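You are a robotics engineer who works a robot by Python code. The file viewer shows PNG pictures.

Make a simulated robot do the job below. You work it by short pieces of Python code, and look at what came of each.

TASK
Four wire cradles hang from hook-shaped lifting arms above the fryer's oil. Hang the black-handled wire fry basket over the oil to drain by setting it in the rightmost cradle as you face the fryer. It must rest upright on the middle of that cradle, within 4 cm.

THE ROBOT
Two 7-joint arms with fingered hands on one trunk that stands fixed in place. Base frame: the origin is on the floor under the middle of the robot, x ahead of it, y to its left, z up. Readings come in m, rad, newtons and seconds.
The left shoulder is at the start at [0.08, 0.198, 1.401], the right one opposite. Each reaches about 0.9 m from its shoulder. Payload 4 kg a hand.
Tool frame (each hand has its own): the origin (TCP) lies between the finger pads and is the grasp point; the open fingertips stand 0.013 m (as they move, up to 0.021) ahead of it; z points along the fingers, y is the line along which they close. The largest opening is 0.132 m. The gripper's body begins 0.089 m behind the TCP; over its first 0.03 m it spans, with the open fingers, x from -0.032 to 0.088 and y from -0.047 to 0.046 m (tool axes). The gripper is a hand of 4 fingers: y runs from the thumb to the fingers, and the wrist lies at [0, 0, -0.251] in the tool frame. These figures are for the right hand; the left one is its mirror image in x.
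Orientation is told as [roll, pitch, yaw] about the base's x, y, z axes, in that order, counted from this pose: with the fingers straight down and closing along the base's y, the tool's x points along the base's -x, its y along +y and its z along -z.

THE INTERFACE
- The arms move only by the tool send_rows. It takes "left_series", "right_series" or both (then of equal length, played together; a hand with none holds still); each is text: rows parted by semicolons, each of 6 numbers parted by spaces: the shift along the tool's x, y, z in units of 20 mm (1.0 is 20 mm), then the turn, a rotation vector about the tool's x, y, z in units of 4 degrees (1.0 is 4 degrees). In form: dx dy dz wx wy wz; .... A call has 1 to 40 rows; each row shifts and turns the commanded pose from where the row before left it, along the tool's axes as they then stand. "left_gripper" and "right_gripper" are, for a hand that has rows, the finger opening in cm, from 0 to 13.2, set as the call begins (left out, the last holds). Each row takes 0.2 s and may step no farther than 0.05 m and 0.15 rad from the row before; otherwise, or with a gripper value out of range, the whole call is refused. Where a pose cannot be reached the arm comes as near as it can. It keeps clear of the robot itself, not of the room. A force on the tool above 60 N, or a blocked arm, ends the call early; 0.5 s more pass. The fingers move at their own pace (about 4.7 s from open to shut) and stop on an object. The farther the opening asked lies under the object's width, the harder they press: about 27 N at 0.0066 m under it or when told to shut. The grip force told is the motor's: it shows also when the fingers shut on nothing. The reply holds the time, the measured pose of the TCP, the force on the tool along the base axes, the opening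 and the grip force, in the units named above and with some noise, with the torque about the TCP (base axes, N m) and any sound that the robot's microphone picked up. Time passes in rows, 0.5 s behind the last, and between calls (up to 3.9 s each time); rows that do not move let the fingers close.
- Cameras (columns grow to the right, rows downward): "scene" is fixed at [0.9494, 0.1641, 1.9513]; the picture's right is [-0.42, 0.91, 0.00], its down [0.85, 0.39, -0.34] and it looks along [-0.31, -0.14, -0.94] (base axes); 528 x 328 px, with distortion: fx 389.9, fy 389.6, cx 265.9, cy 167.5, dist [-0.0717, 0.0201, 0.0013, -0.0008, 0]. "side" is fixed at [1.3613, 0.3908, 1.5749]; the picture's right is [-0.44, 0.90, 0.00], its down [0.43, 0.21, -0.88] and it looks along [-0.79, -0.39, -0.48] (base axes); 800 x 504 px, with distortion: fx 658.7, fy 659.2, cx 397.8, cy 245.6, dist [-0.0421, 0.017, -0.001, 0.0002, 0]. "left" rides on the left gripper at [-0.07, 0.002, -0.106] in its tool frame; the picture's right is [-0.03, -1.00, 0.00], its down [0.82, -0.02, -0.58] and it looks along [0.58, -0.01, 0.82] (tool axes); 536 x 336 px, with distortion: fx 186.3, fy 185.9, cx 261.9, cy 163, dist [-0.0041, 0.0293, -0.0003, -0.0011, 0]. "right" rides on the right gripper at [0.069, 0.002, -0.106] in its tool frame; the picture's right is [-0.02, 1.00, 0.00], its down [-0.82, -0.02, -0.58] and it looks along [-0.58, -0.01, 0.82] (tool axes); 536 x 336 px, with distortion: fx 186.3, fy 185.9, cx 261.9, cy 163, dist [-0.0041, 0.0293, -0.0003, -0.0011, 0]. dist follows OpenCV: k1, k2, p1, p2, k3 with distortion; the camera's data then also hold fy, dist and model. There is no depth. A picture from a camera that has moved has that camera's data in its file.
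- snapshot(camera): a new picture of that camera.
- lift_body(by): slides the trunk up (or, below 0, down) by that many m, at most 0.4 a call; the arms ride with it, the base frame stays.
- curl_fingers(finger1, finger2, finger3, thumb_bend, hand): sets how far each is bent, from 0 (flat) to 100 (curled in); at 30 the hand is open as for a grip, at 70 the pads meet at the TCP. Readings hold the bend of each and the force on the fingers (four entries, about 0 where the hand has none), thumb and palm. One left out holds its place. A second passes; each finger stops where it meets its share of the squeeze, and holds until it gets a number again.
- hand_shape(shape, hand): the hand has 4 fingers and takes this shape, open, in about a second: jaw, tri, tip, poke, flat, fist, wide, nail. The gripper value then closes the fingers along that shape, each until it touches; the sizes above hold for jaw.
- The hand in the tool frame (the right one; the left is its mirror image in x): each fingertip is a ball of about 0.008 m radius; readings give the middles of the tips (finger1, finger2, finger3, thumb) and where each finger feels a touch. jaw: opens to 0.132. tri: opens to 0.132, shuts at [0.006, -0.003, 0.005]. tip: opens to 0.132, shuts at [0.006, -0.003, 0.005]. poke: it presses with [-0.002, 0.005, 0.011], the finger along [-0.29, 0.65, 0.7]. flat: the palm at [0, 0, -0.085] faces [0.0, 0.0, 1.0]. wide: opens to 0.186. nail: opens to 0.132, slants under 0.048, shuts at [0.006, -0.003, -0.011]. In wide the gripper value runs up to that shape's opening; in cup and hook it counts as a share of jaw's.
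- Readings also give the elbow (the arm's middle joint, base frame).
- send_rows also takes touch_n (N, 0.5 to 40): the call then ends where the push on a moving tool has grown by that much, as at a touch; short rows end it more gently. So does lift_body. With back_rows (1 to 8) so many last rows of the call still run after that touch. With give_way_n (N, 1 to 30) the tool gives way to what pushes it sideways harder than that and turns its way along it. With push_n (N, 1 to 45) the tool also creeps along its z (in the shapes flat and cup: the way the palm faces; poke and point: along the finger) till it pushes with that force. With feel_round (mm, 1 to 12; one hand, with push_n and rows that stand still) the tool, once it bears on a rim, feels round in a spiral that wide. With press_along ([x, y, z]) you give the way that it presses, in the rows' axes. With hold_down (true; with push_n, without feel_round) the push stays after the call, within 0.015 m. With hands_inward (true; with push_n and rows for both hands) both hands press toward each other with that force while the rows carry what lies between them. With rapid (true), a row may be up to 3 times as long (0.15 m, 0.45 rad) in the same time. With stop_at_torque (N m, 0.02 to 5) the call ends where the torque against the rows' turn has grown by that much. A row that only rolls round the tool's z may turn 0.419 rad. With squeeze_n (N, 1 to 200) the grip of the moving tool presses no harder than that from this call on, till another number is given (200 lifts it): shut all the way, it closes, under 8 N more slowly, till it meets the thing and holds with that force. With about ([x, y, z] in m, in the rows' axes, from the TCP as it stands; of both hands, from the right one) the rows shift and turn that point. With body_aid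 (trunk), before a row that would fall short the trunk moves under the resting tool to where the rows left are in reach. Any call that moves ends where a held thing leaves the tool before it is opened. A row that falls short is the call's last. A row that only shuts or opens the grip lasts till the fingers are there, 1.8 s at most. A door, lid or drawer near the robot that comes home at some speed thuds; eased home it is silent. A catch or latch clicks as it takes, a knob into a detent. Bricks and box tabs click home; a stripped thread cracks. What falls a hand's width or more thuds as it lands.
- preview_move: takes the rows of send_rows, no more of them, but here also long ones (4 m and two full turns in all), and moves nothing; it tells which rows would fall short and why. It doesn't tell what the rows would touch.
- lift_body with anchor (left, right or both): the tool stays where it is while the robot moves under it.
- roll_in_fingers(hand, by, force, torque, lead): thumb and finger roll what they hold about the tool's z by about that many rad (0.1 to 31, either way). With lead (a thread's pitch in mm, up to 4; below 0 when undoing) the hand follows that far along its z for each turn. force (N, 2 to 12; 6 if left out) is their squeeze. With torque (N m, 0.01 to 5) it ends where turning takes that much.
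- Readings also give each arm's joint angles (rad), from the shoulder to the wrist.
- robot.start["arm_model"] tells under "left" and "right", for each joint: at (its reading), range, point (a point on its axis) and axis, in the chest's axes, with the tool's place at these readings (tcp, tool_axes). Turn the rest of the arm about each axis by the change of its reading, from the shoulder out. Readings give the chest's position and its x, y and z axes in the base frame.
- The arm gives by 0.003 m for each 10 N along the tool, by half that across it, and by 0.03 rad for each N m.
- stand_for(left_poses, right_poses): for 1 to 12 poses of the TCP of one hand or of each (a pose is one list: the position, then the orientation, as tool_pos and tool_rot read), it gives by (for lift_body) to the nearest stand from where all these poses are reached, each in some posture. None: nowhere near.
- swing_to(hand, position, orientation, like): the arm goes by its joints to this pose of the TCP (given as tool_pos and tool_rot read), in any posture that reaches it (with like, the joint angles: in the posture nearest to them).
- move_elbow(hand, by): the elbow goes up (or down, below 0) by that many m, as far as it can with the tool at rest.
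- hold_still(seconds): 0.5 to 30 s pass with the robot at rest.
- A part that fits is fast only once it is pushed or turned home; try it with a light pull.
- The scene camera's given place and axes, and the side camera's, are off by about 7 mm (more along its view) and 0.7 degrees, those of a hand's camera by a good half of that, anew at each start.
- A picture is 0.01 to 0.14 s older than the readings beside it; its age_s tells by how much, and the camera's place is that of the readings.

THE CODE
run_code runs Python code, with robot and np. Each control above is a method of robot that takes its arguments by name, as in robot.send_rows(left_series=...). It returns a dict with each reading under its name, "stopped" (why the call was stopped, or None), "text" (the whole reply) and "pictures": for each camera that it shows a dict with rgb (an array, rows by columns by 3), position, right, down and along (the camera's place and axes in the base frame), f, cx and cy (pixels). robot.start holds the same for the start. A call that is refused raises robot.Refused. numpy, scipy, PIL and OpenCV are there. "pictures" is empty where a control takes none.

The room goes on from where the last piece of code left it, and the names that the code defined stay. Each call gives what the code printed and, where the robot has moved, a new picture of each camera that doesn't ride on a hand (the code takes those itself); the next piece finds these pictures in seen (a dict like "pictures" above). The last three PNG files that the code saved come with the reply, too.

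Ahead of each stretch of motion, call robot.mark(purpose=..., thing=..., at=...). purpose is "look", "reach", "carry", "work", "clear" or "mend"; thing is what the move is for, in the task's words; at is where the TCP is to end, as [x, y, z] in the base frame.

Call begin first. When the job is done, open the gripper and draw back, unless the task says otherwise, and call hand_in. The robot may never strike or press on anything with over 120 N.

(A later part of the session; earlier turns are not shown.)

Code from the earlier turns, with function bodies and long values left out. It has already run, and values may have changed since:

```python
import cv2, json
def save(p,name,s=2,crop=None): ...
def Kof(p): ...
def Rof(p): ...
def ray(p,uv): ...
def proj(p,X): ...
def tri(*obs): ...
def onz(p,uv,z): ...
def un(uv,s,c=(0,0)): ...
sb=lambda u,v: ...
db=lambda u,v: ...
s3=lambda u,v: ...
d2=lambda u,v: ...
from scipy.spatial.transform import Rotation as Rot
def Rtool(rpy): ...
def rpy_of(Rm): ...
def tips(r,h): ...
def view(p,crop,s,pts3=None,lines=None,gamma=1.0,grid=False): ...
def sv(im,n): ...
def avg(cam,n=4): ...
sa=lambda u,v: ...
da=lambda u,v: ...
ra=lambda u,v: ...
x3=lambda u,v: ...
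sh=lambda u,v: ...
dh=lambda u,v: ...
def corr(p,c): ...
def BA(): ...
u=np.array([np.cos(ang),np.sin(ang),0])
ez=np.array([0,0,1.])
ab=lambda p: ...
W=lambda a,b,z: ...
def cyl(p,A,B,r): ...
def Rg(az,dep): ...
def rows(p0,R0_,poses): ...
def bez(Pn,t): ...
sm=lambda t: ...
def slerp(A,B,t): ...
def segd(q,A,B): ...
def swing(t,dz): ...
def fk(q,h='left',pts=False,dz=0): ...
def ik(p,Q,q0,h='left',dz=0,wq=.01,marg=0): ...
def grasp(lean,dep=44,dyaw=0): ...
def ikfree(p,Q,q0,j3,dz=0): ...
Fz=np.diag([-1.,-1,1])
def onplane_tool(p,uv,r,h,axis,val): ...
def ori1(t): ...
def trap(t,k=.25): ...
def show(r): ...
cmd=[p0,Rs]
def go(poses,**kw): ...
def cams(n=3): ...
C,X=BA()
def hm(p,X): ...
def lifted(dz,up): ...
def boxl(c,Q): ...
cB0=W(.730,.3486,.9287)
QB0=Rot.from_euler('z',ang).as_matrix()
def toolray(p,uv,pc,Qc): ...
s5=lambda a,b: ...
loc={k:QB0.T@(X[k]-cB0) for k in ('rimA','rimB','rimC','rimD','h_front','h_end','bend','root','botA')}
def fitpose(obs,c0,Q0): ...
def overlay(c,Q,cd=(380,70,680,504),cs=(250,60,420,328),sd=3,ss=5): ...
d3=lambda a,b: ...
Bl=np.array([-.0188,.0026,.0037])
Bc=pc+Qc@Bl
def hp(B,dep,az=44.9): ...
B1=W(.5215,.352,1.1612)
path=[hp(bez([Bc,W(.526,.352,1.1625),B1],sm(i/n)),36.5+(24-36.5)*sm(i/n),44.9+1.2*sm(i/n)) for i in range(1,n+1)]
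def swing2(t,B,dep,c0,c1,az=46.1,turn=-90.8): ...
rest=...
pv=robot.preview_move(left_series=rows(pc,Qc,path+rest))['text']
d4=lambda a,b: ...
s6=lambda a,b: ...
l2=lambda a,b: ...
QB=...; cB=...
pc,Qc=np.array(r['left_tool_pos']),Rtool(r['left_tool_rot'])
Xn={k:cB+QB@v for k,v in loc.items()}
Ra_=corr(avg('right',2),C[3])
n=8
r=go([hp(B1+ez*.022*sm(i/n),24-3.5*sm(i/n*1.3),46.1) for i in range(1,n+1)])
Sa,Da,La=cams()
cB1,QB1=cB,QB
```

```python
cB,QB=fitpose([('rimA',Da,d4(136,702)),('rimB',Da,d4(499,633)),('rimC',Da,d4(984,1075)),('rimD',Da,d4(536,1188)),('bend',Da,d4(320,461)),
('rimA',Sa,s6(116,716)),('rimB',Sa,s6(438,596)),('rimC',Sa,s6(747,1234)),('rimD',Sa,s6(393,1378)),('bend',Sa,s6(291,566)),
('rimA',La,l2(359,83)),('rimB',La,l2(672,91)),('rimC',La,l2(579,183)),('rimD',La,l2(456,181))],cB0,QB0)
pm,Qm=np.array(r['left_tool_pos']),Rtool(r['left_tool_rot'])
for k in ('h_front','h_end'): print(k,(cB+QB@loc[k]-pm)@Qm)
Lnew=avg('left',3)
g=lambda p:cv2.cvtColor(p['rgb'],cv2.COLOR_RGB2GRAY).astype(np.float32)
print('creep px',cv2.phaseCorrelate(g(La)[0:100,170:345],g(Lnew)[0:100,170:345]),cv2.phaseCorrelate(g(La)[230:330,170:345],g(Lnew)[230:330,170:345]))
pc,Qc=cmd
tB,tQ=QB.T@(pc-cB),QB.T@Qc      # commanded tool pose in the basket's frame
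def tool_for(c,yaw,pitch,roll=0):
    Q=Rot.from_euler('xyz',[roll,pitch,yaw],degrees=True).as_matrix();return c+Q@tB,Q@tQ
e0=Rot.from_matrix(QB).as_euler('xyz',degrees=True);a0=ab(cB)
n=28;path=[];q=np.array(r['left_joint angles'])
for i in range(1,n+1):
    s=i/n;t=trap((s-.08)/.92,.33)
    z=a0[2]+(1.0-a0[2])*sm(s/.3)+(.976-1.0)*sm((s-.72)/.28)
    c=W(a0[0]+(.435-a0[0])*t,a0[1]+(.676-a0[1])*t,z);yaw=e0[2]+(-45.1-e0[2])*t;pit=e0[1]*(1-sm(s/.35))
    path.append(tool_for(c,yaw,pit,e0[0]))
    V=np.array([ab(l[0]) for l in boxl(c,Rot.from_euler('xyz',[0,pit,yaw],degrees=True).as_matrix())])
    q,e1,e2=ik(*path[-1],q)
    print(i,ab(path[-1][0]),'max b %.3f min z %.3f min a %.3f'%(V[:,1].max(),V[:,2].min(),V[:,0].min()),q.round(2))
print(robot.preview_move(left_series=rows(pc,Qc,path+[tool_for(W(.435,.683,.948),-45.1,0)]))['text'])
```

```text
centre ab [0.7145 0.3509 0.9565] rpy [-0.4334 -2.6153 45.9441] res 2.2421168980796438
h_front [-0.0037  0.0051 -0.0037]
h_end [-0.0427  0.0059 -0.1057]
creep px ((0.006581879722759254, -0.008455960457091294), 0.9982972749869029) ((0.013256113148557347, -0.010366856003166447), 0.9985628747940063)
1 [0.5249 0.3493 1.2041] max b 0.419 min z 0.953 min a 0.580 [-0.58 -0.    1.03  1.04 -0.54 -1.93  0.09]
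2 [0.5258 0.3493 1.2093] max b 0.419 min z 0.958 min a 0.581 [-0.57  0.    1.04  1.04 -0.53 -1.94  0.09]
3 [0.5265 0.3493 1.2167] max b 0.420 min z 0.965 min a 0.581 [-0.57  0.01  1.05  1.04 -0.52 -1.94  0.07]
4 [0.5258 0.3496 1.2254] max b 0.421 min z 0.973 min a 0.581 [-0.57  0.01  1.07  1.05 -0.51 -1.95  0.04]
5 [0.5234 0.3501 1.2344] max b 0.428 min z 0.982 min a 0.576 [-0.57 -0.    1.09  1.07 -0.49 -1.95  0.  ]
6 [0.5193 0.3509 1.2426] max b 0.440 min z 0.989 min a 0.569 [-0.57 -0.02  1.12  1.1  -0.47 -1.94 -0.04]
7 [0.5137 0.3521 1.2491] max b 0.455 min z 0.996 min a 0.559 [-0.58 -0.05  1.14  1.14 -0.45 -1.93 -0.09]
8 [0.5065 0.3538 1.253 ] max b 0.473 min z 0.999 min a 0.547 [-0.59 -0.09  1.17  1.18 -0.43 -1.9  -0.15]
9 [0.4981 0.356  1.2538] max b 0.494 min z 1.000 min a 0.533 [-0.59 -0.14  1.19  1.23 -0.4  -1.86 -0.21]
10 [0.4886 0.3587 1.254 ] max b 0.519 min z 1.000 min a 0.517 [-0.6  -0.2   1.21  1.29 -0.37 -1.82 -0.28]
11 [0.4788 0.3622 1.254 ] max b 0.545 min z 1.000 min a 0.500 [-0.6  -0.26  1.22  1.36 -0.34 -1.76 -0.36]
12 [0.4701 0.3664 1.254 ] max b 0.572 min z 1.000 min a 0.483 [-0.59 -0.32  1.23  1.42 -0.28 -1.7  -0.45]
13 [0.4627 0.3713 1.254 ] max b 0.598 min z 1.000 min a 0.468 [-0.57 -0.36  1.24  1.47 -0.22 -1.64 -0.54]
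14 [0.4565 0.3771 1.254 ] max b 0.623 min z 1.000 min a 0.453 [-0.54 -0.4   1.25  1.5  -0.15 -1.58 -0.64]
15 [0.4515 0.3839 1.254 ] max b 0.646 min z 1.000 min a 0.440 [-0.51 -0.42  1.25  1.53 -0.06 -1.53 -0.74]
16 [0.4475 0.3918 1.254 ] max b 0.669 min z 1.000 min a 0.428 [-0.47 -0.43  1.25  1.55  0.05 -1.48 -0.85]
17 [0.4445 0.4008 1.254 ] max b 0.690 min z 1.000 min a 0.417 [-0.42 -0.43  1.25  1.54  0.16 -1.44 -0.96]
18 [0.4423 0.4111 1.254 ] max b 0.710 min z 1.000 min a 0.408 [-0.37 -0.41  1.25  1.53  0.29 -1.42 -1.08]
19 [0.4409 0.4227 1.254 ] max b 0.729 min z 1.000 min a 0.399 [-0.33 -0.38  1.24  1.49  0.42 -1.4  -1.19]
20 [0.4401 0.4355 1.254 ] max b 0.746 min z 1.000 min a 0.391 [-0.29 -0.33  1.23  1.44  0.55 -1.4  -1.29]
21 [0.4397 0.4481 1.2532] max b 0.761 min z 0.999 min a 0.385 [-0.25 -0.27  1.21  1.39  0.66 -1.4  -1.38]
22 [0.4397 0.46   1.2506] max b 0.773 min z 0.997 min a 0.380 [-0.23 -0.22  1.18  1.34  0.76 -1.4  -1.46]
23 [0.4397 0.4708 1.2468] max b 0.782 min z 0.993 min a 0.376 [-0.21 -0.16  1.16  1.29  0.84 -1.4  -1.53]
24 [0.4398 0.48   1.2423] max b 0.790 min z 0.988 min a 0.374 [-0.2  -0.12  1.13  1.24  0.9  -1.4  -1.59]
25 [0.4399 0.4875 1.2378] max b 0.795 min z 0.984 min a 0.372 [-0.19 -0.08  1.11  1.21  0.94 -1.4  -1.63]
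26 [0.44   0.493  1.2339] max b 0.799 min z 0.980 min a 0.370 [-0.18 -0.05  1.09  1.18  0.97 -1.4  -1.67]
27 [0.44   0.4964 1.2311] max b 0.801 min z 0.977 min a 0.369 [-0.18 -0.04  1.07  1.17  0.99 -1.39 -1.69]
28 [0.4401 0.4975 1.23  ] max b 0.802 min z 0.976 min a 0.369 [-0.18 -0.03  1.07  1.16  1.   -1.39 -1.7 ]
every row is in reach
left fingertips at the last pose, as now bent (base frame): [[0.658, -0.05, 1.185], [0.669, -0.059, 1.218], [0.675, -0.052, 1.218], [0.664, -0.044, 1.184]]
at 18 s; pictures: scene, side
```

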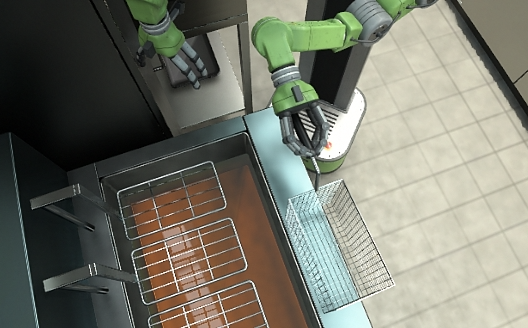

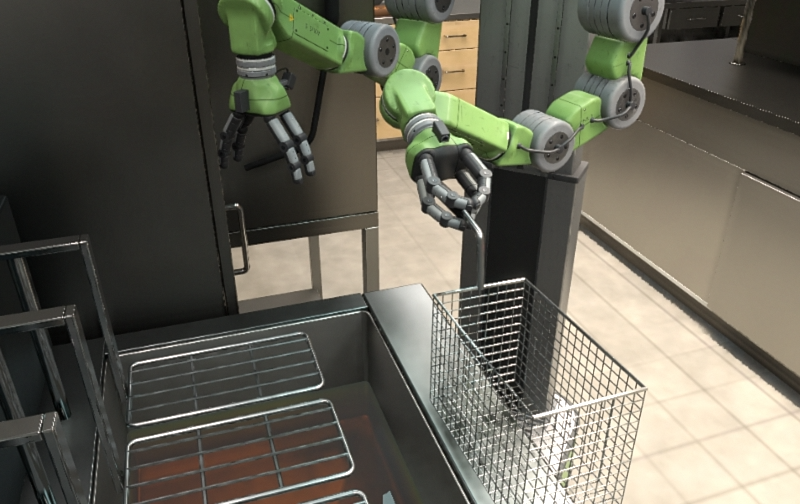

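```python
robot.mark(purpose='carry',thing='wire fry basket to the rightmost cradle',at=tool_for(W(.435,.683,.95),-45.1,0)[0].round(4).tolist())
r=go(path)
Sa,Da,La=cams()
QB2=Rot.from_euler('z',-45.1,degrees=True).as_matrix()
overlay(W(.435,.676,.976),QB2,(60,60,480,460),(60,60,330,270),3,5)
Rb=corr(avg('right',3),C[3]);sv(view(Rb,(150,0,536,336),3,lines=boxl(W(.435,.676,.976),QB2),gamma=.7),'a.png')
```

```text
time_s: 24.3
left_tool_pos: [0.6628, -0.0403, 1.23]
left_tool_rot: [-0.014, 1.161, 2.345]
left_contact_force: [-1.9, 0.4, -4.9]
left_ft_torque: [0.75, 0.66, 0.02]
left_gripper_width: 0.0
left_gripper_force: 26.8
left_shape: jaw
left_bend: [71.0, 72.0, 72.0, 70.0]
left_finger forces: [0.0, 0.0, 0.0, 0.0, 0.0, 10.0]
left_fingertips: [[-0.018, 0.0082, 0.0035], [0.0182, 0.0044, 0.0034], [0.0186, -0.0042, 0.0027], [-0.019, -0.0015, 0.004]]
left_joint angles: [-0.18, -0.058, 1.107, 1.155, 0.991, -1.4, -1.693]
left_elbow: [0.2296, 0.1692, 1.1816]
left joints allow a turn about the tool's z of: [1.396, -4.887]
trunk travel left (down, up): [-0.811, 0.029]
chest position: [0.0039, -0.0013, 1.4001]
chest axes: [[1.0, 0.0, -0.0036], [0.0, 1.0, 0.0007], [0.0036, -0.0007, 1.0]]
ab [0.441  0.4964 1.23  ]
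at 24 s; pictures: scene, side, b.png, c.png, a.png
```

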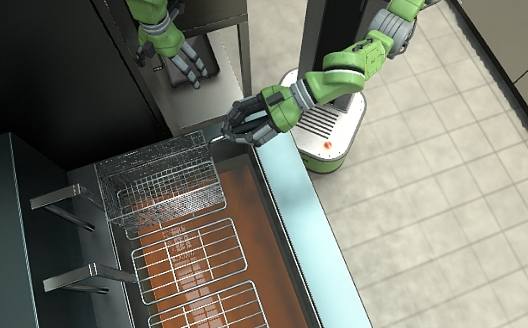

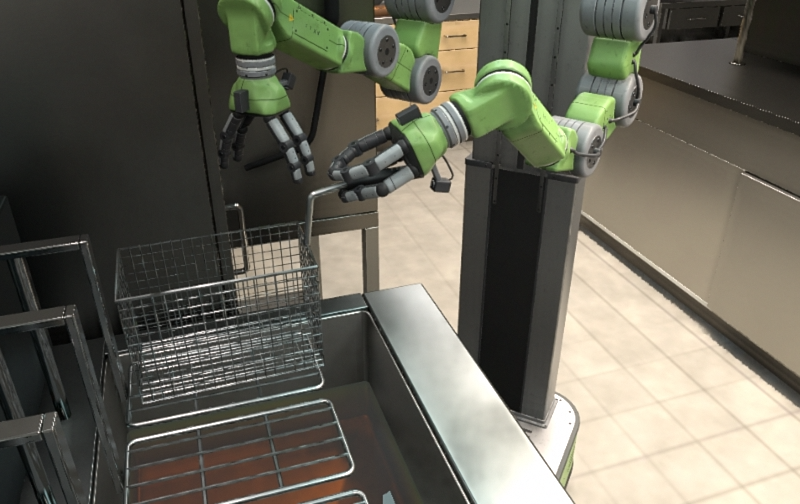

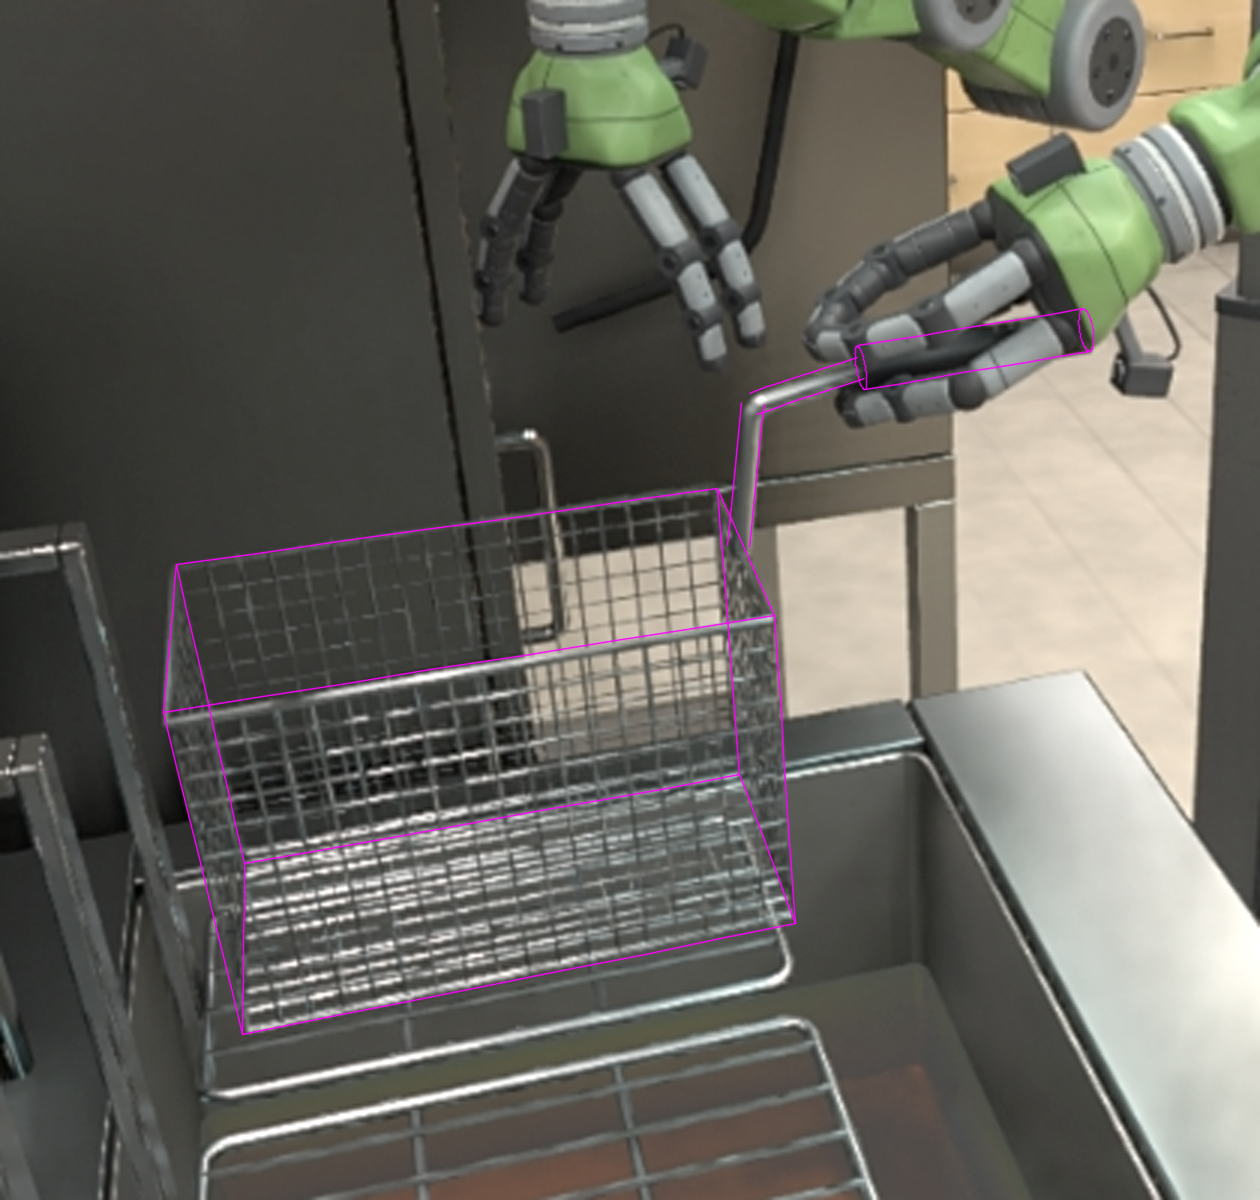

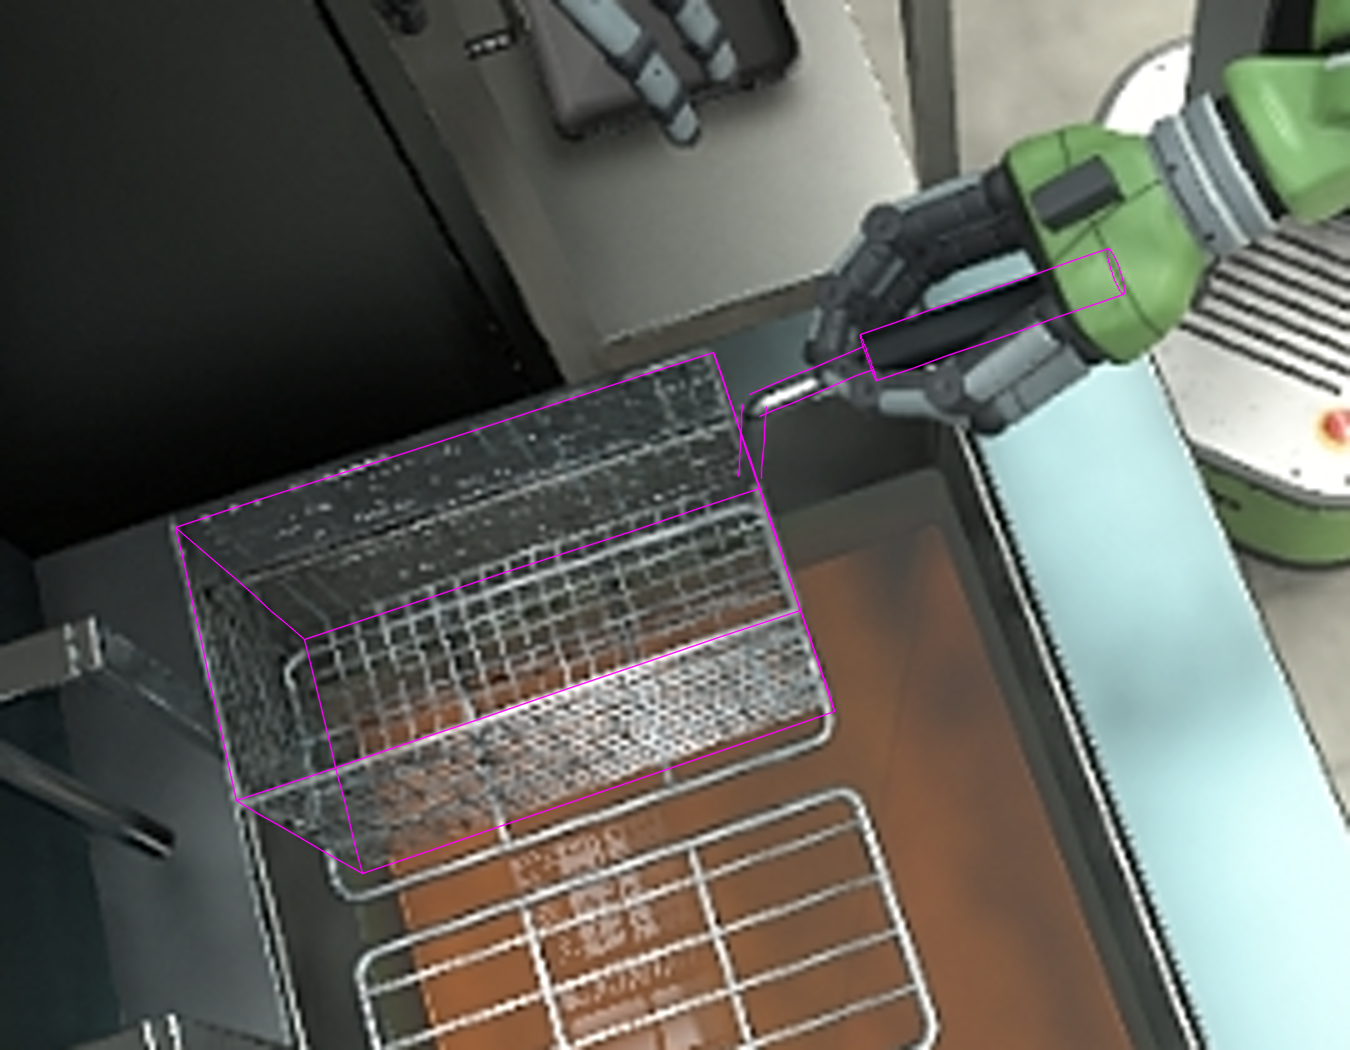

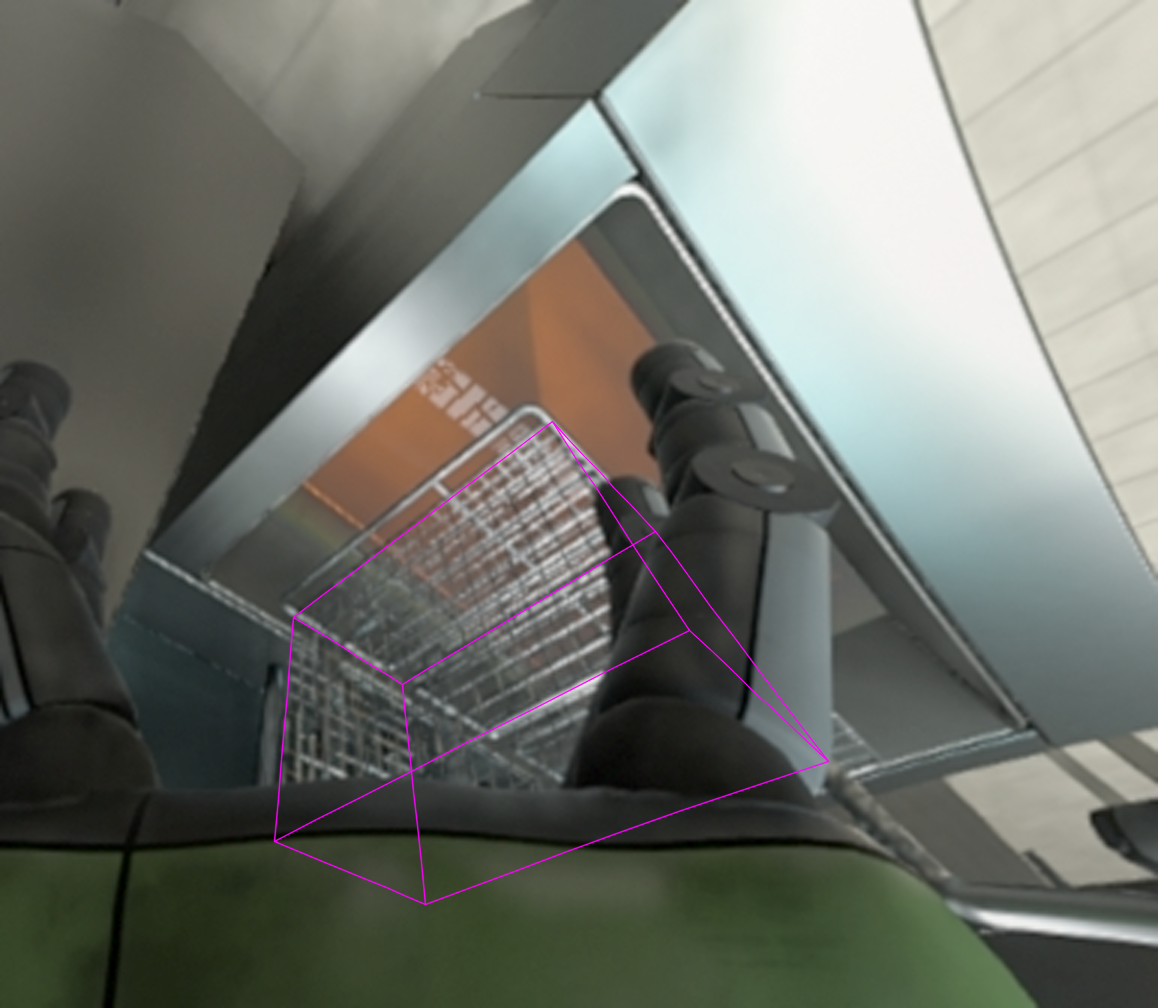

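```python
n=9
path=[tool_for(W(.435,.676+.010*sm(i/n*1.4),.976+(.950-.976)*sm(i/n)),-45.1,0,e0[0]) for i in range(1,n+1)]
pe,Qe=path[-1];Be=pe+Qe@Bl;print(ab(Be))
for k in (.4,.8,1):
    Q=Rot.from_rotvec(u*np.radians(1.6*k)).as_matrix()@Qe;path.append((Be-ez*.001*k-Q@Bl,Q))
print(np.degrees(rpy_of(Qe)),np.degrees(rpy_of(path[-1][1])))
assert rpy_of(path[-1][1])[1]<rpy_of(Qe)[1]
r=go(path,touch_n=12)
Sa,Da,La=cams()
overlay(W(.435,.686,.951),QB2,(60,60,480,460),(60,60,330,270),3,5)
```

```text
[0.4374 0.5035 1.1852]
[ -0.0181  66.8847 135.039 ] [ -0.0274  65.2847 135.0305]
time_s: 27.2
left_tool_pos: [0.6701, -0.0488, 1.2045]
left_tool_rot: [0.005, 1.15, 2.36]
left_contact_force: [-0.7, 0.1, -3.5]
left_ft_torque: [0.29, 0.28, -0.03]
left_gripper_width: 0.0
left_gripper_force: 26.9
left_shape: jaw
left_bend: [71.0, 72.0, 72.0, 70.0]
left_finger forces: [0.1, 0.1, 0.1, 0.0, 0.0, 4.5]
left_fingertips: [[-0.018, 0.0082, 0.0035], [0.0182, 0.0044, 0.0034], [0.0186, -0.0042, 0.0027], [-0.019, -0.0015, 0.004]]
left_joint angles: [-0.195, -0.038, 1.051, 1.127, 0.974, -1.342, -1.735]
left_elbow: [0.2356, 0.1673, 1.1755]
left joints allow a turn about the tool's z of: [1.396, -4.887]
trunk travel left (down, up): [-0.811, 0.029]
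chest position: [0.004, -0.0014, 1.4004]
chest axes: [[1.0, 0.0, -0.0031], [0.0, 1.0, 0.0005], [0.0031, -0.0005, 1.0]]
ab [0.4402 0.5076 1.2045]
at 27 s; pictures: scene, side, b.png, c.png, a.png
```

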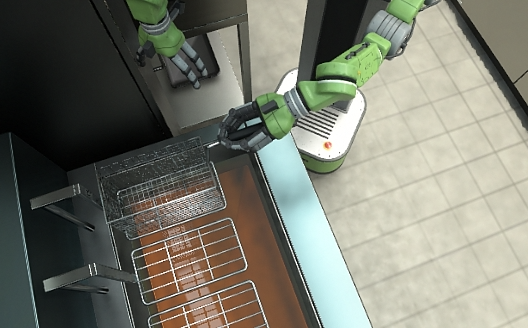

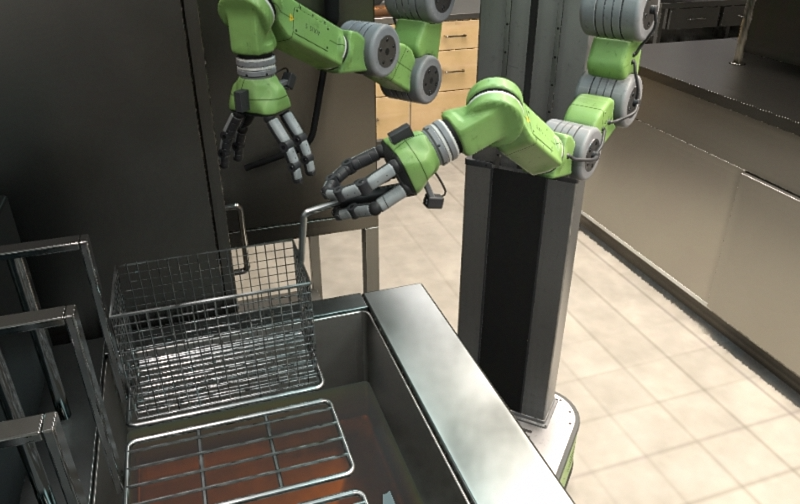

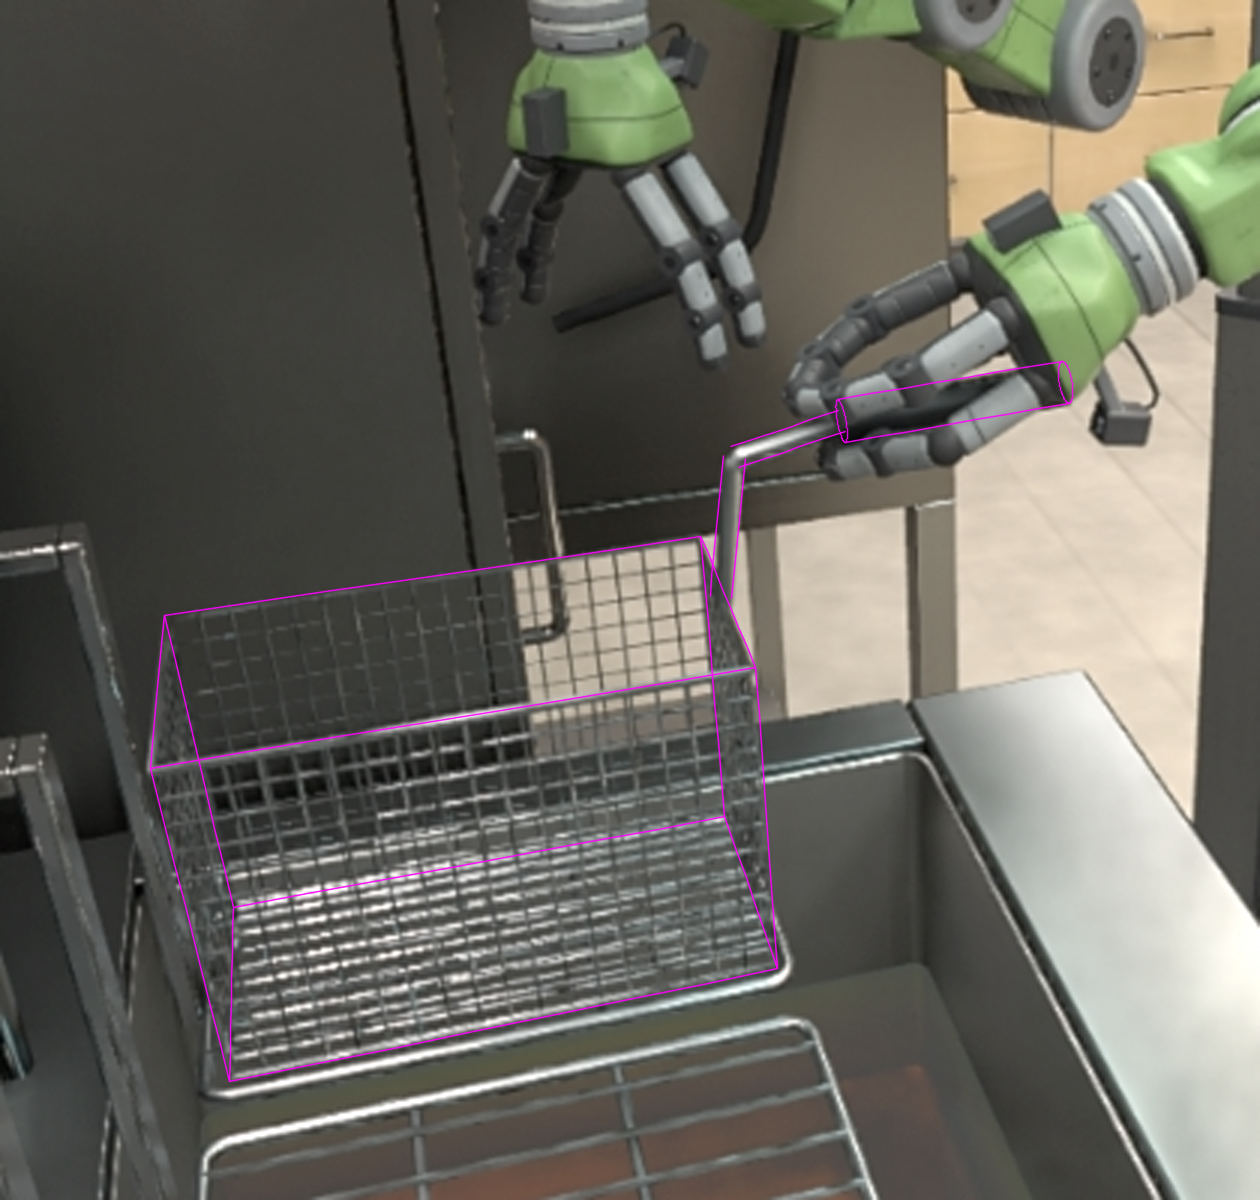

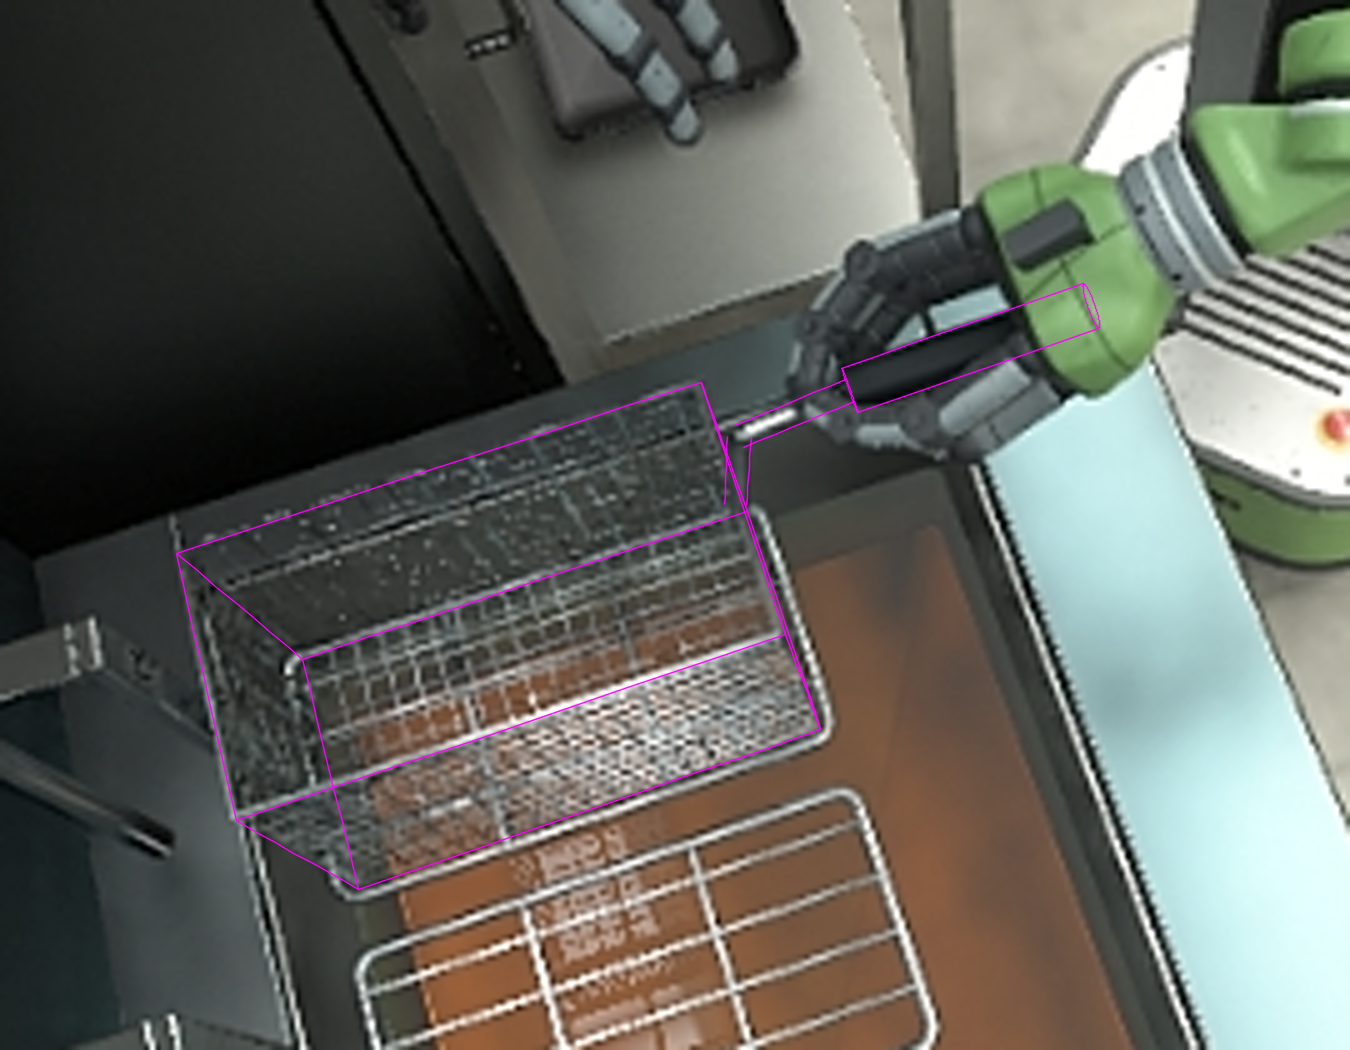

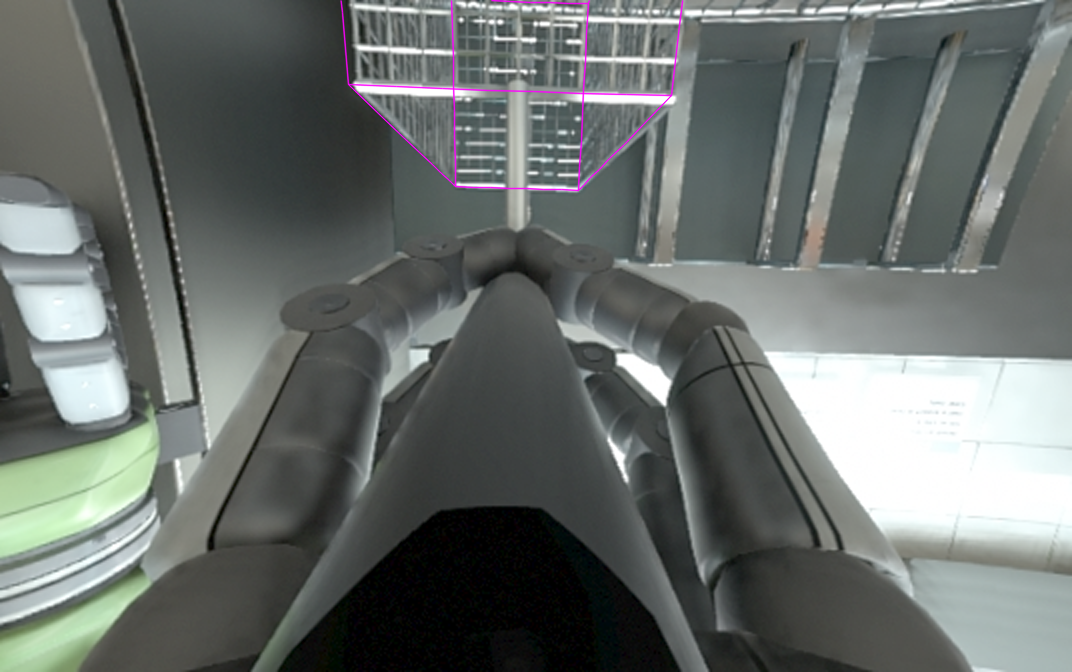

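```python
pe,Qe=cmd;Be=pe+Qe@Bl
pOut=pe+W(0,-.10,.10)
robot.mark(purpose='clear',thing='wire fry basket in the rightmost cradle',at=pOut.round(4).tolist())
path=[]
for k in (.4,.8,1,1,1,1,1):
    Q=Rot.from_rotvec(u*np.radians(2.5*k)).as_matrix()@Qe;path.append((Be-ez*.002*k-Q@Bl,Q))
r=go(path,left_gripper=7)
if not r['stopped'] and r['left_gripper_width']>.035:
    pa,Qa=cmd;n=9
    r=go([(bez([pa,pa+W(0,-.025,.055),pOut],sm(i/n)),Qa) for i in range(1,n+1)])
Sa,Da,La=cams()
overlay(W(.435,.686,.951),QB2,(60,60,480,460),(60,60,330,270),3,5)
```

```text
time_s: 28.6
left_tool_pos: [0.6711, -0.0494, 1.2009]
left_tool_rot: [-0.003, 1.095, 2.354]
left_contact_force: [0.6, -1.3, -0.4]
left_mean force: [-0.28, -0.06, 0.32]
left_ft_torque: [0.01, -0.01, -0.02]
left_gripper_width: 0.07
left_gripper_force: 0.0
left_shape: jaw
left_bend: [49.0, 49.0, 49.0, 49.0]
left_finger forces: [0.0, 0.0, 0.0, 0.1, 0.1, 0.1]
left_fingertips: [[-0.0174, 0.0433, 0.0057], [0.018, 0.0431, 0.0054], [0.0173, -0.0431, 0.0057], [-0.0172, -0.0427, 0.0046]]
left_joint angles: [-0.204, -0.012, 1.068, 1.094, 0.956, -1.405, -1.691]
left_elbow: [0.237, 0.1662, 1.1816]
left joints allow a turn about the tool's z of: [1.396, -4.887]
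trunk travel left (down, up): [-0.811, 0.029]
chest position: [0.0035, -0.0013, 1.4004]
chest axes: [[1.0, 0.0, -0.0027], [0.0, 1.0, 0.0005], [0.0027, -0.0005, 1.0]]
ab [0.4405 0.5087 1.2009]
time_s: 30.9
left_tool_pos: [0.6005, 0.0222, 1.3041]
left_tool_rot: [-0.003, 1.095, 2.354]
left_contact_force: [-0.2, -0.2, -0.8]
left_ft_torque: [0.03, 0.02, -0.03]
left_gripper_width: 0.0701
left_gripper_force: 0.1
left_shape: jaw
left_bend: [49.0, 49.0, 49.0, 49.0]
left_finger forces: [0.0, 0.0, 0.1, 0.0, 0.0, 0.1]
left_fingertips: [[-0.0174, 0.0433, 0.0057], [0.018, 0.0431, 0.0054], [0.0173, -0.0431, 0.0057], [-0.0172, -0.0427, 0.0046]]
left_joint angles: [-0.045, -0.194, 1.391, 1.255, 1.216, -1.817, -1.447]
left_elbow: [0.2182, 0.1891, 1.2068]
left joints allow a turn about the tool's z of: [1.745, -4.538]
trunk travel left (down, up): [-0.811, 0.029]
chest position: [0.0029, 0.0005, 1.4016]
chest axes: [[1.0, 0.0, -0.0024], [0.0, 1.0, 0.0003], [0.0024, -0.0003, 1.0]]
ab [0.441  0.4082 1.3041]
at 31 s; pictures: scene, side, b.png, c.png, a.png
```

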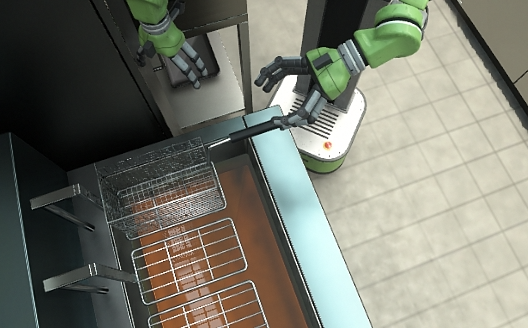

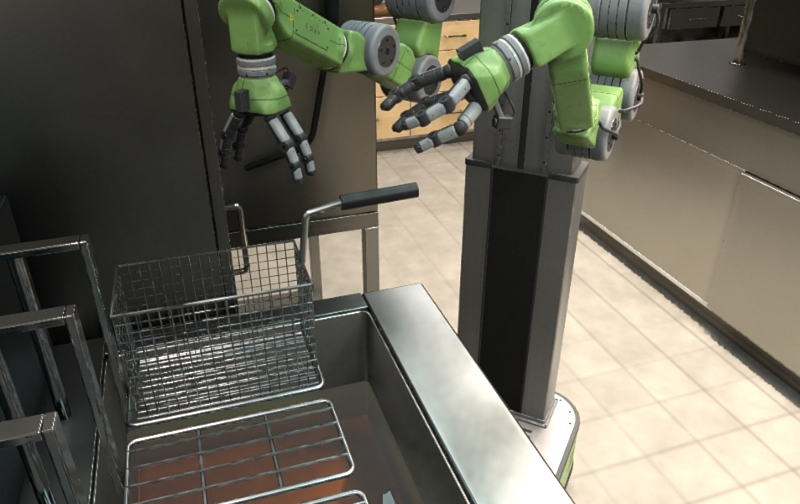

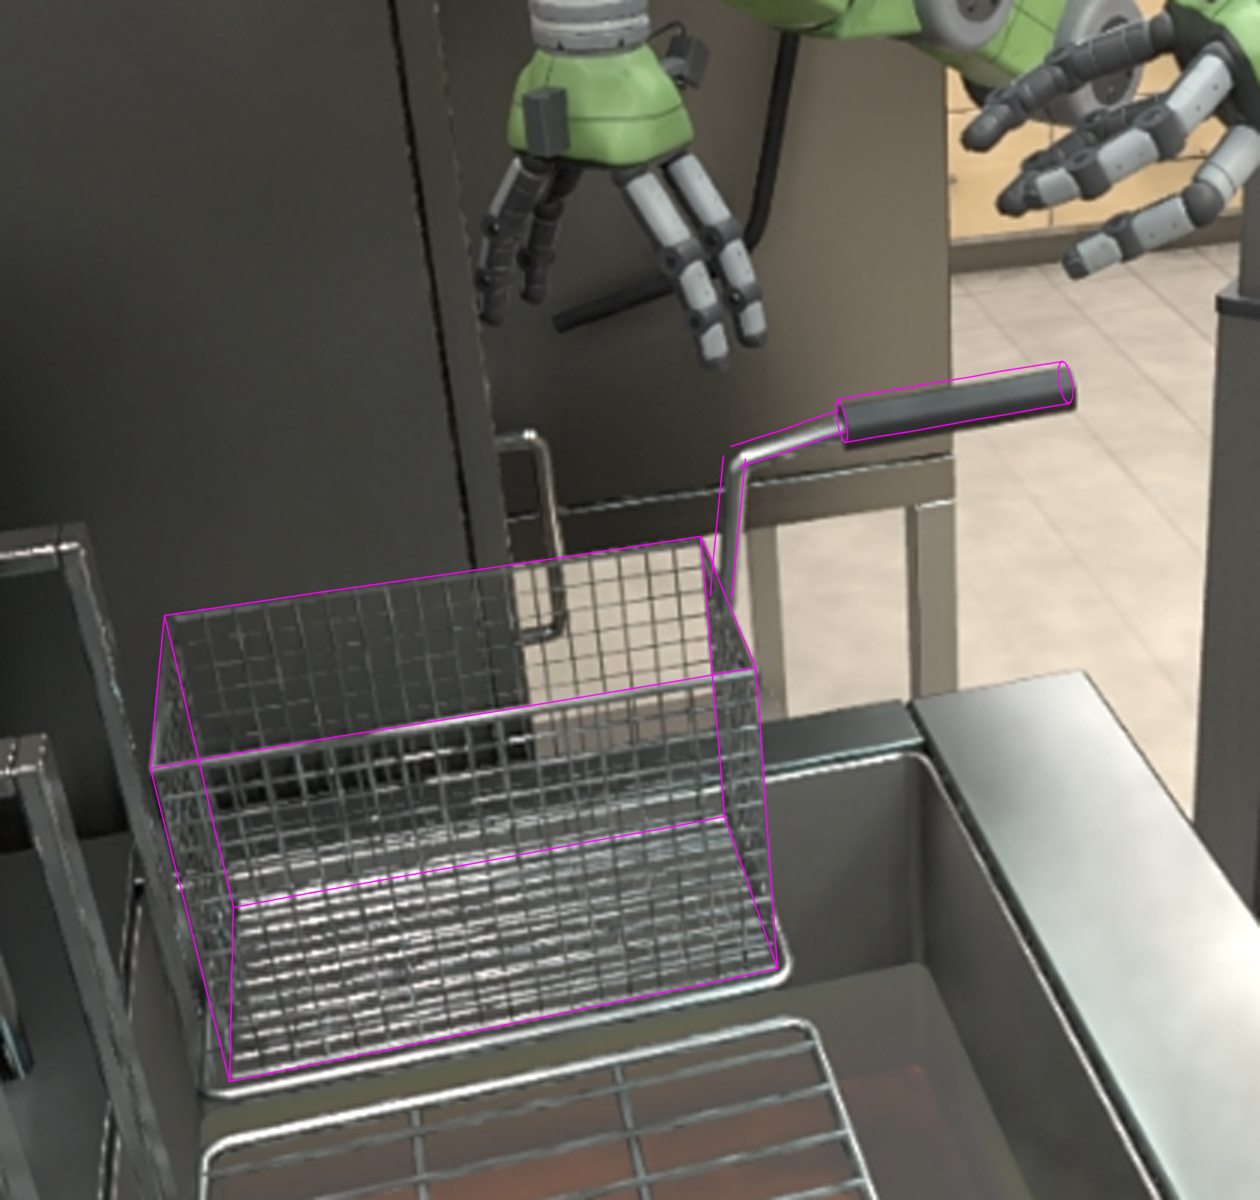

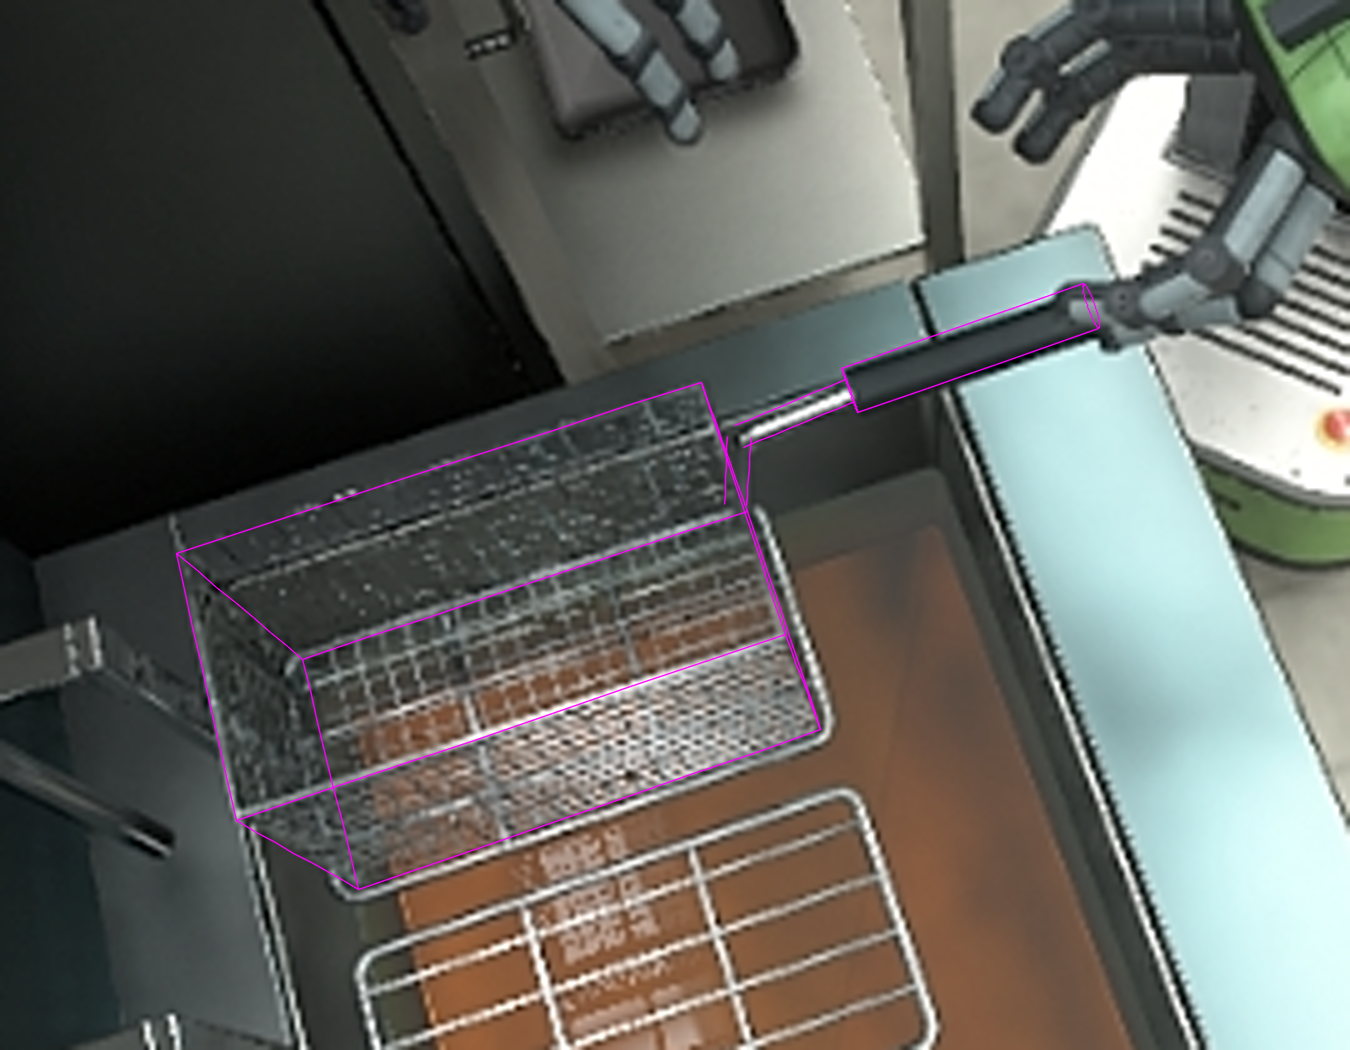

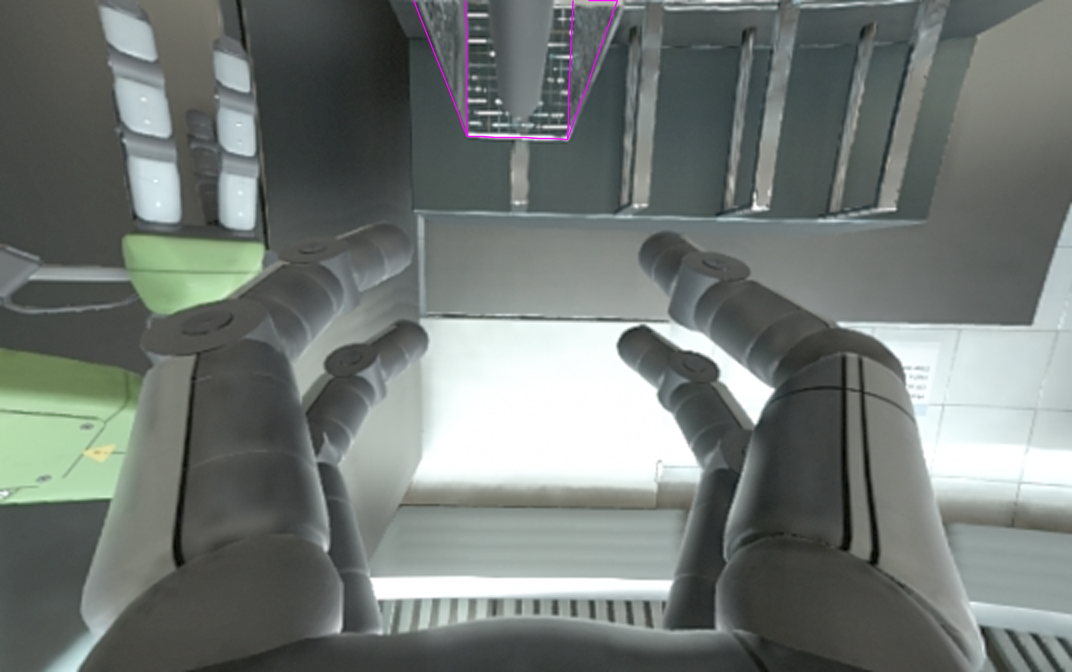

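Request:
hand_in()

```text
Handed in.
```

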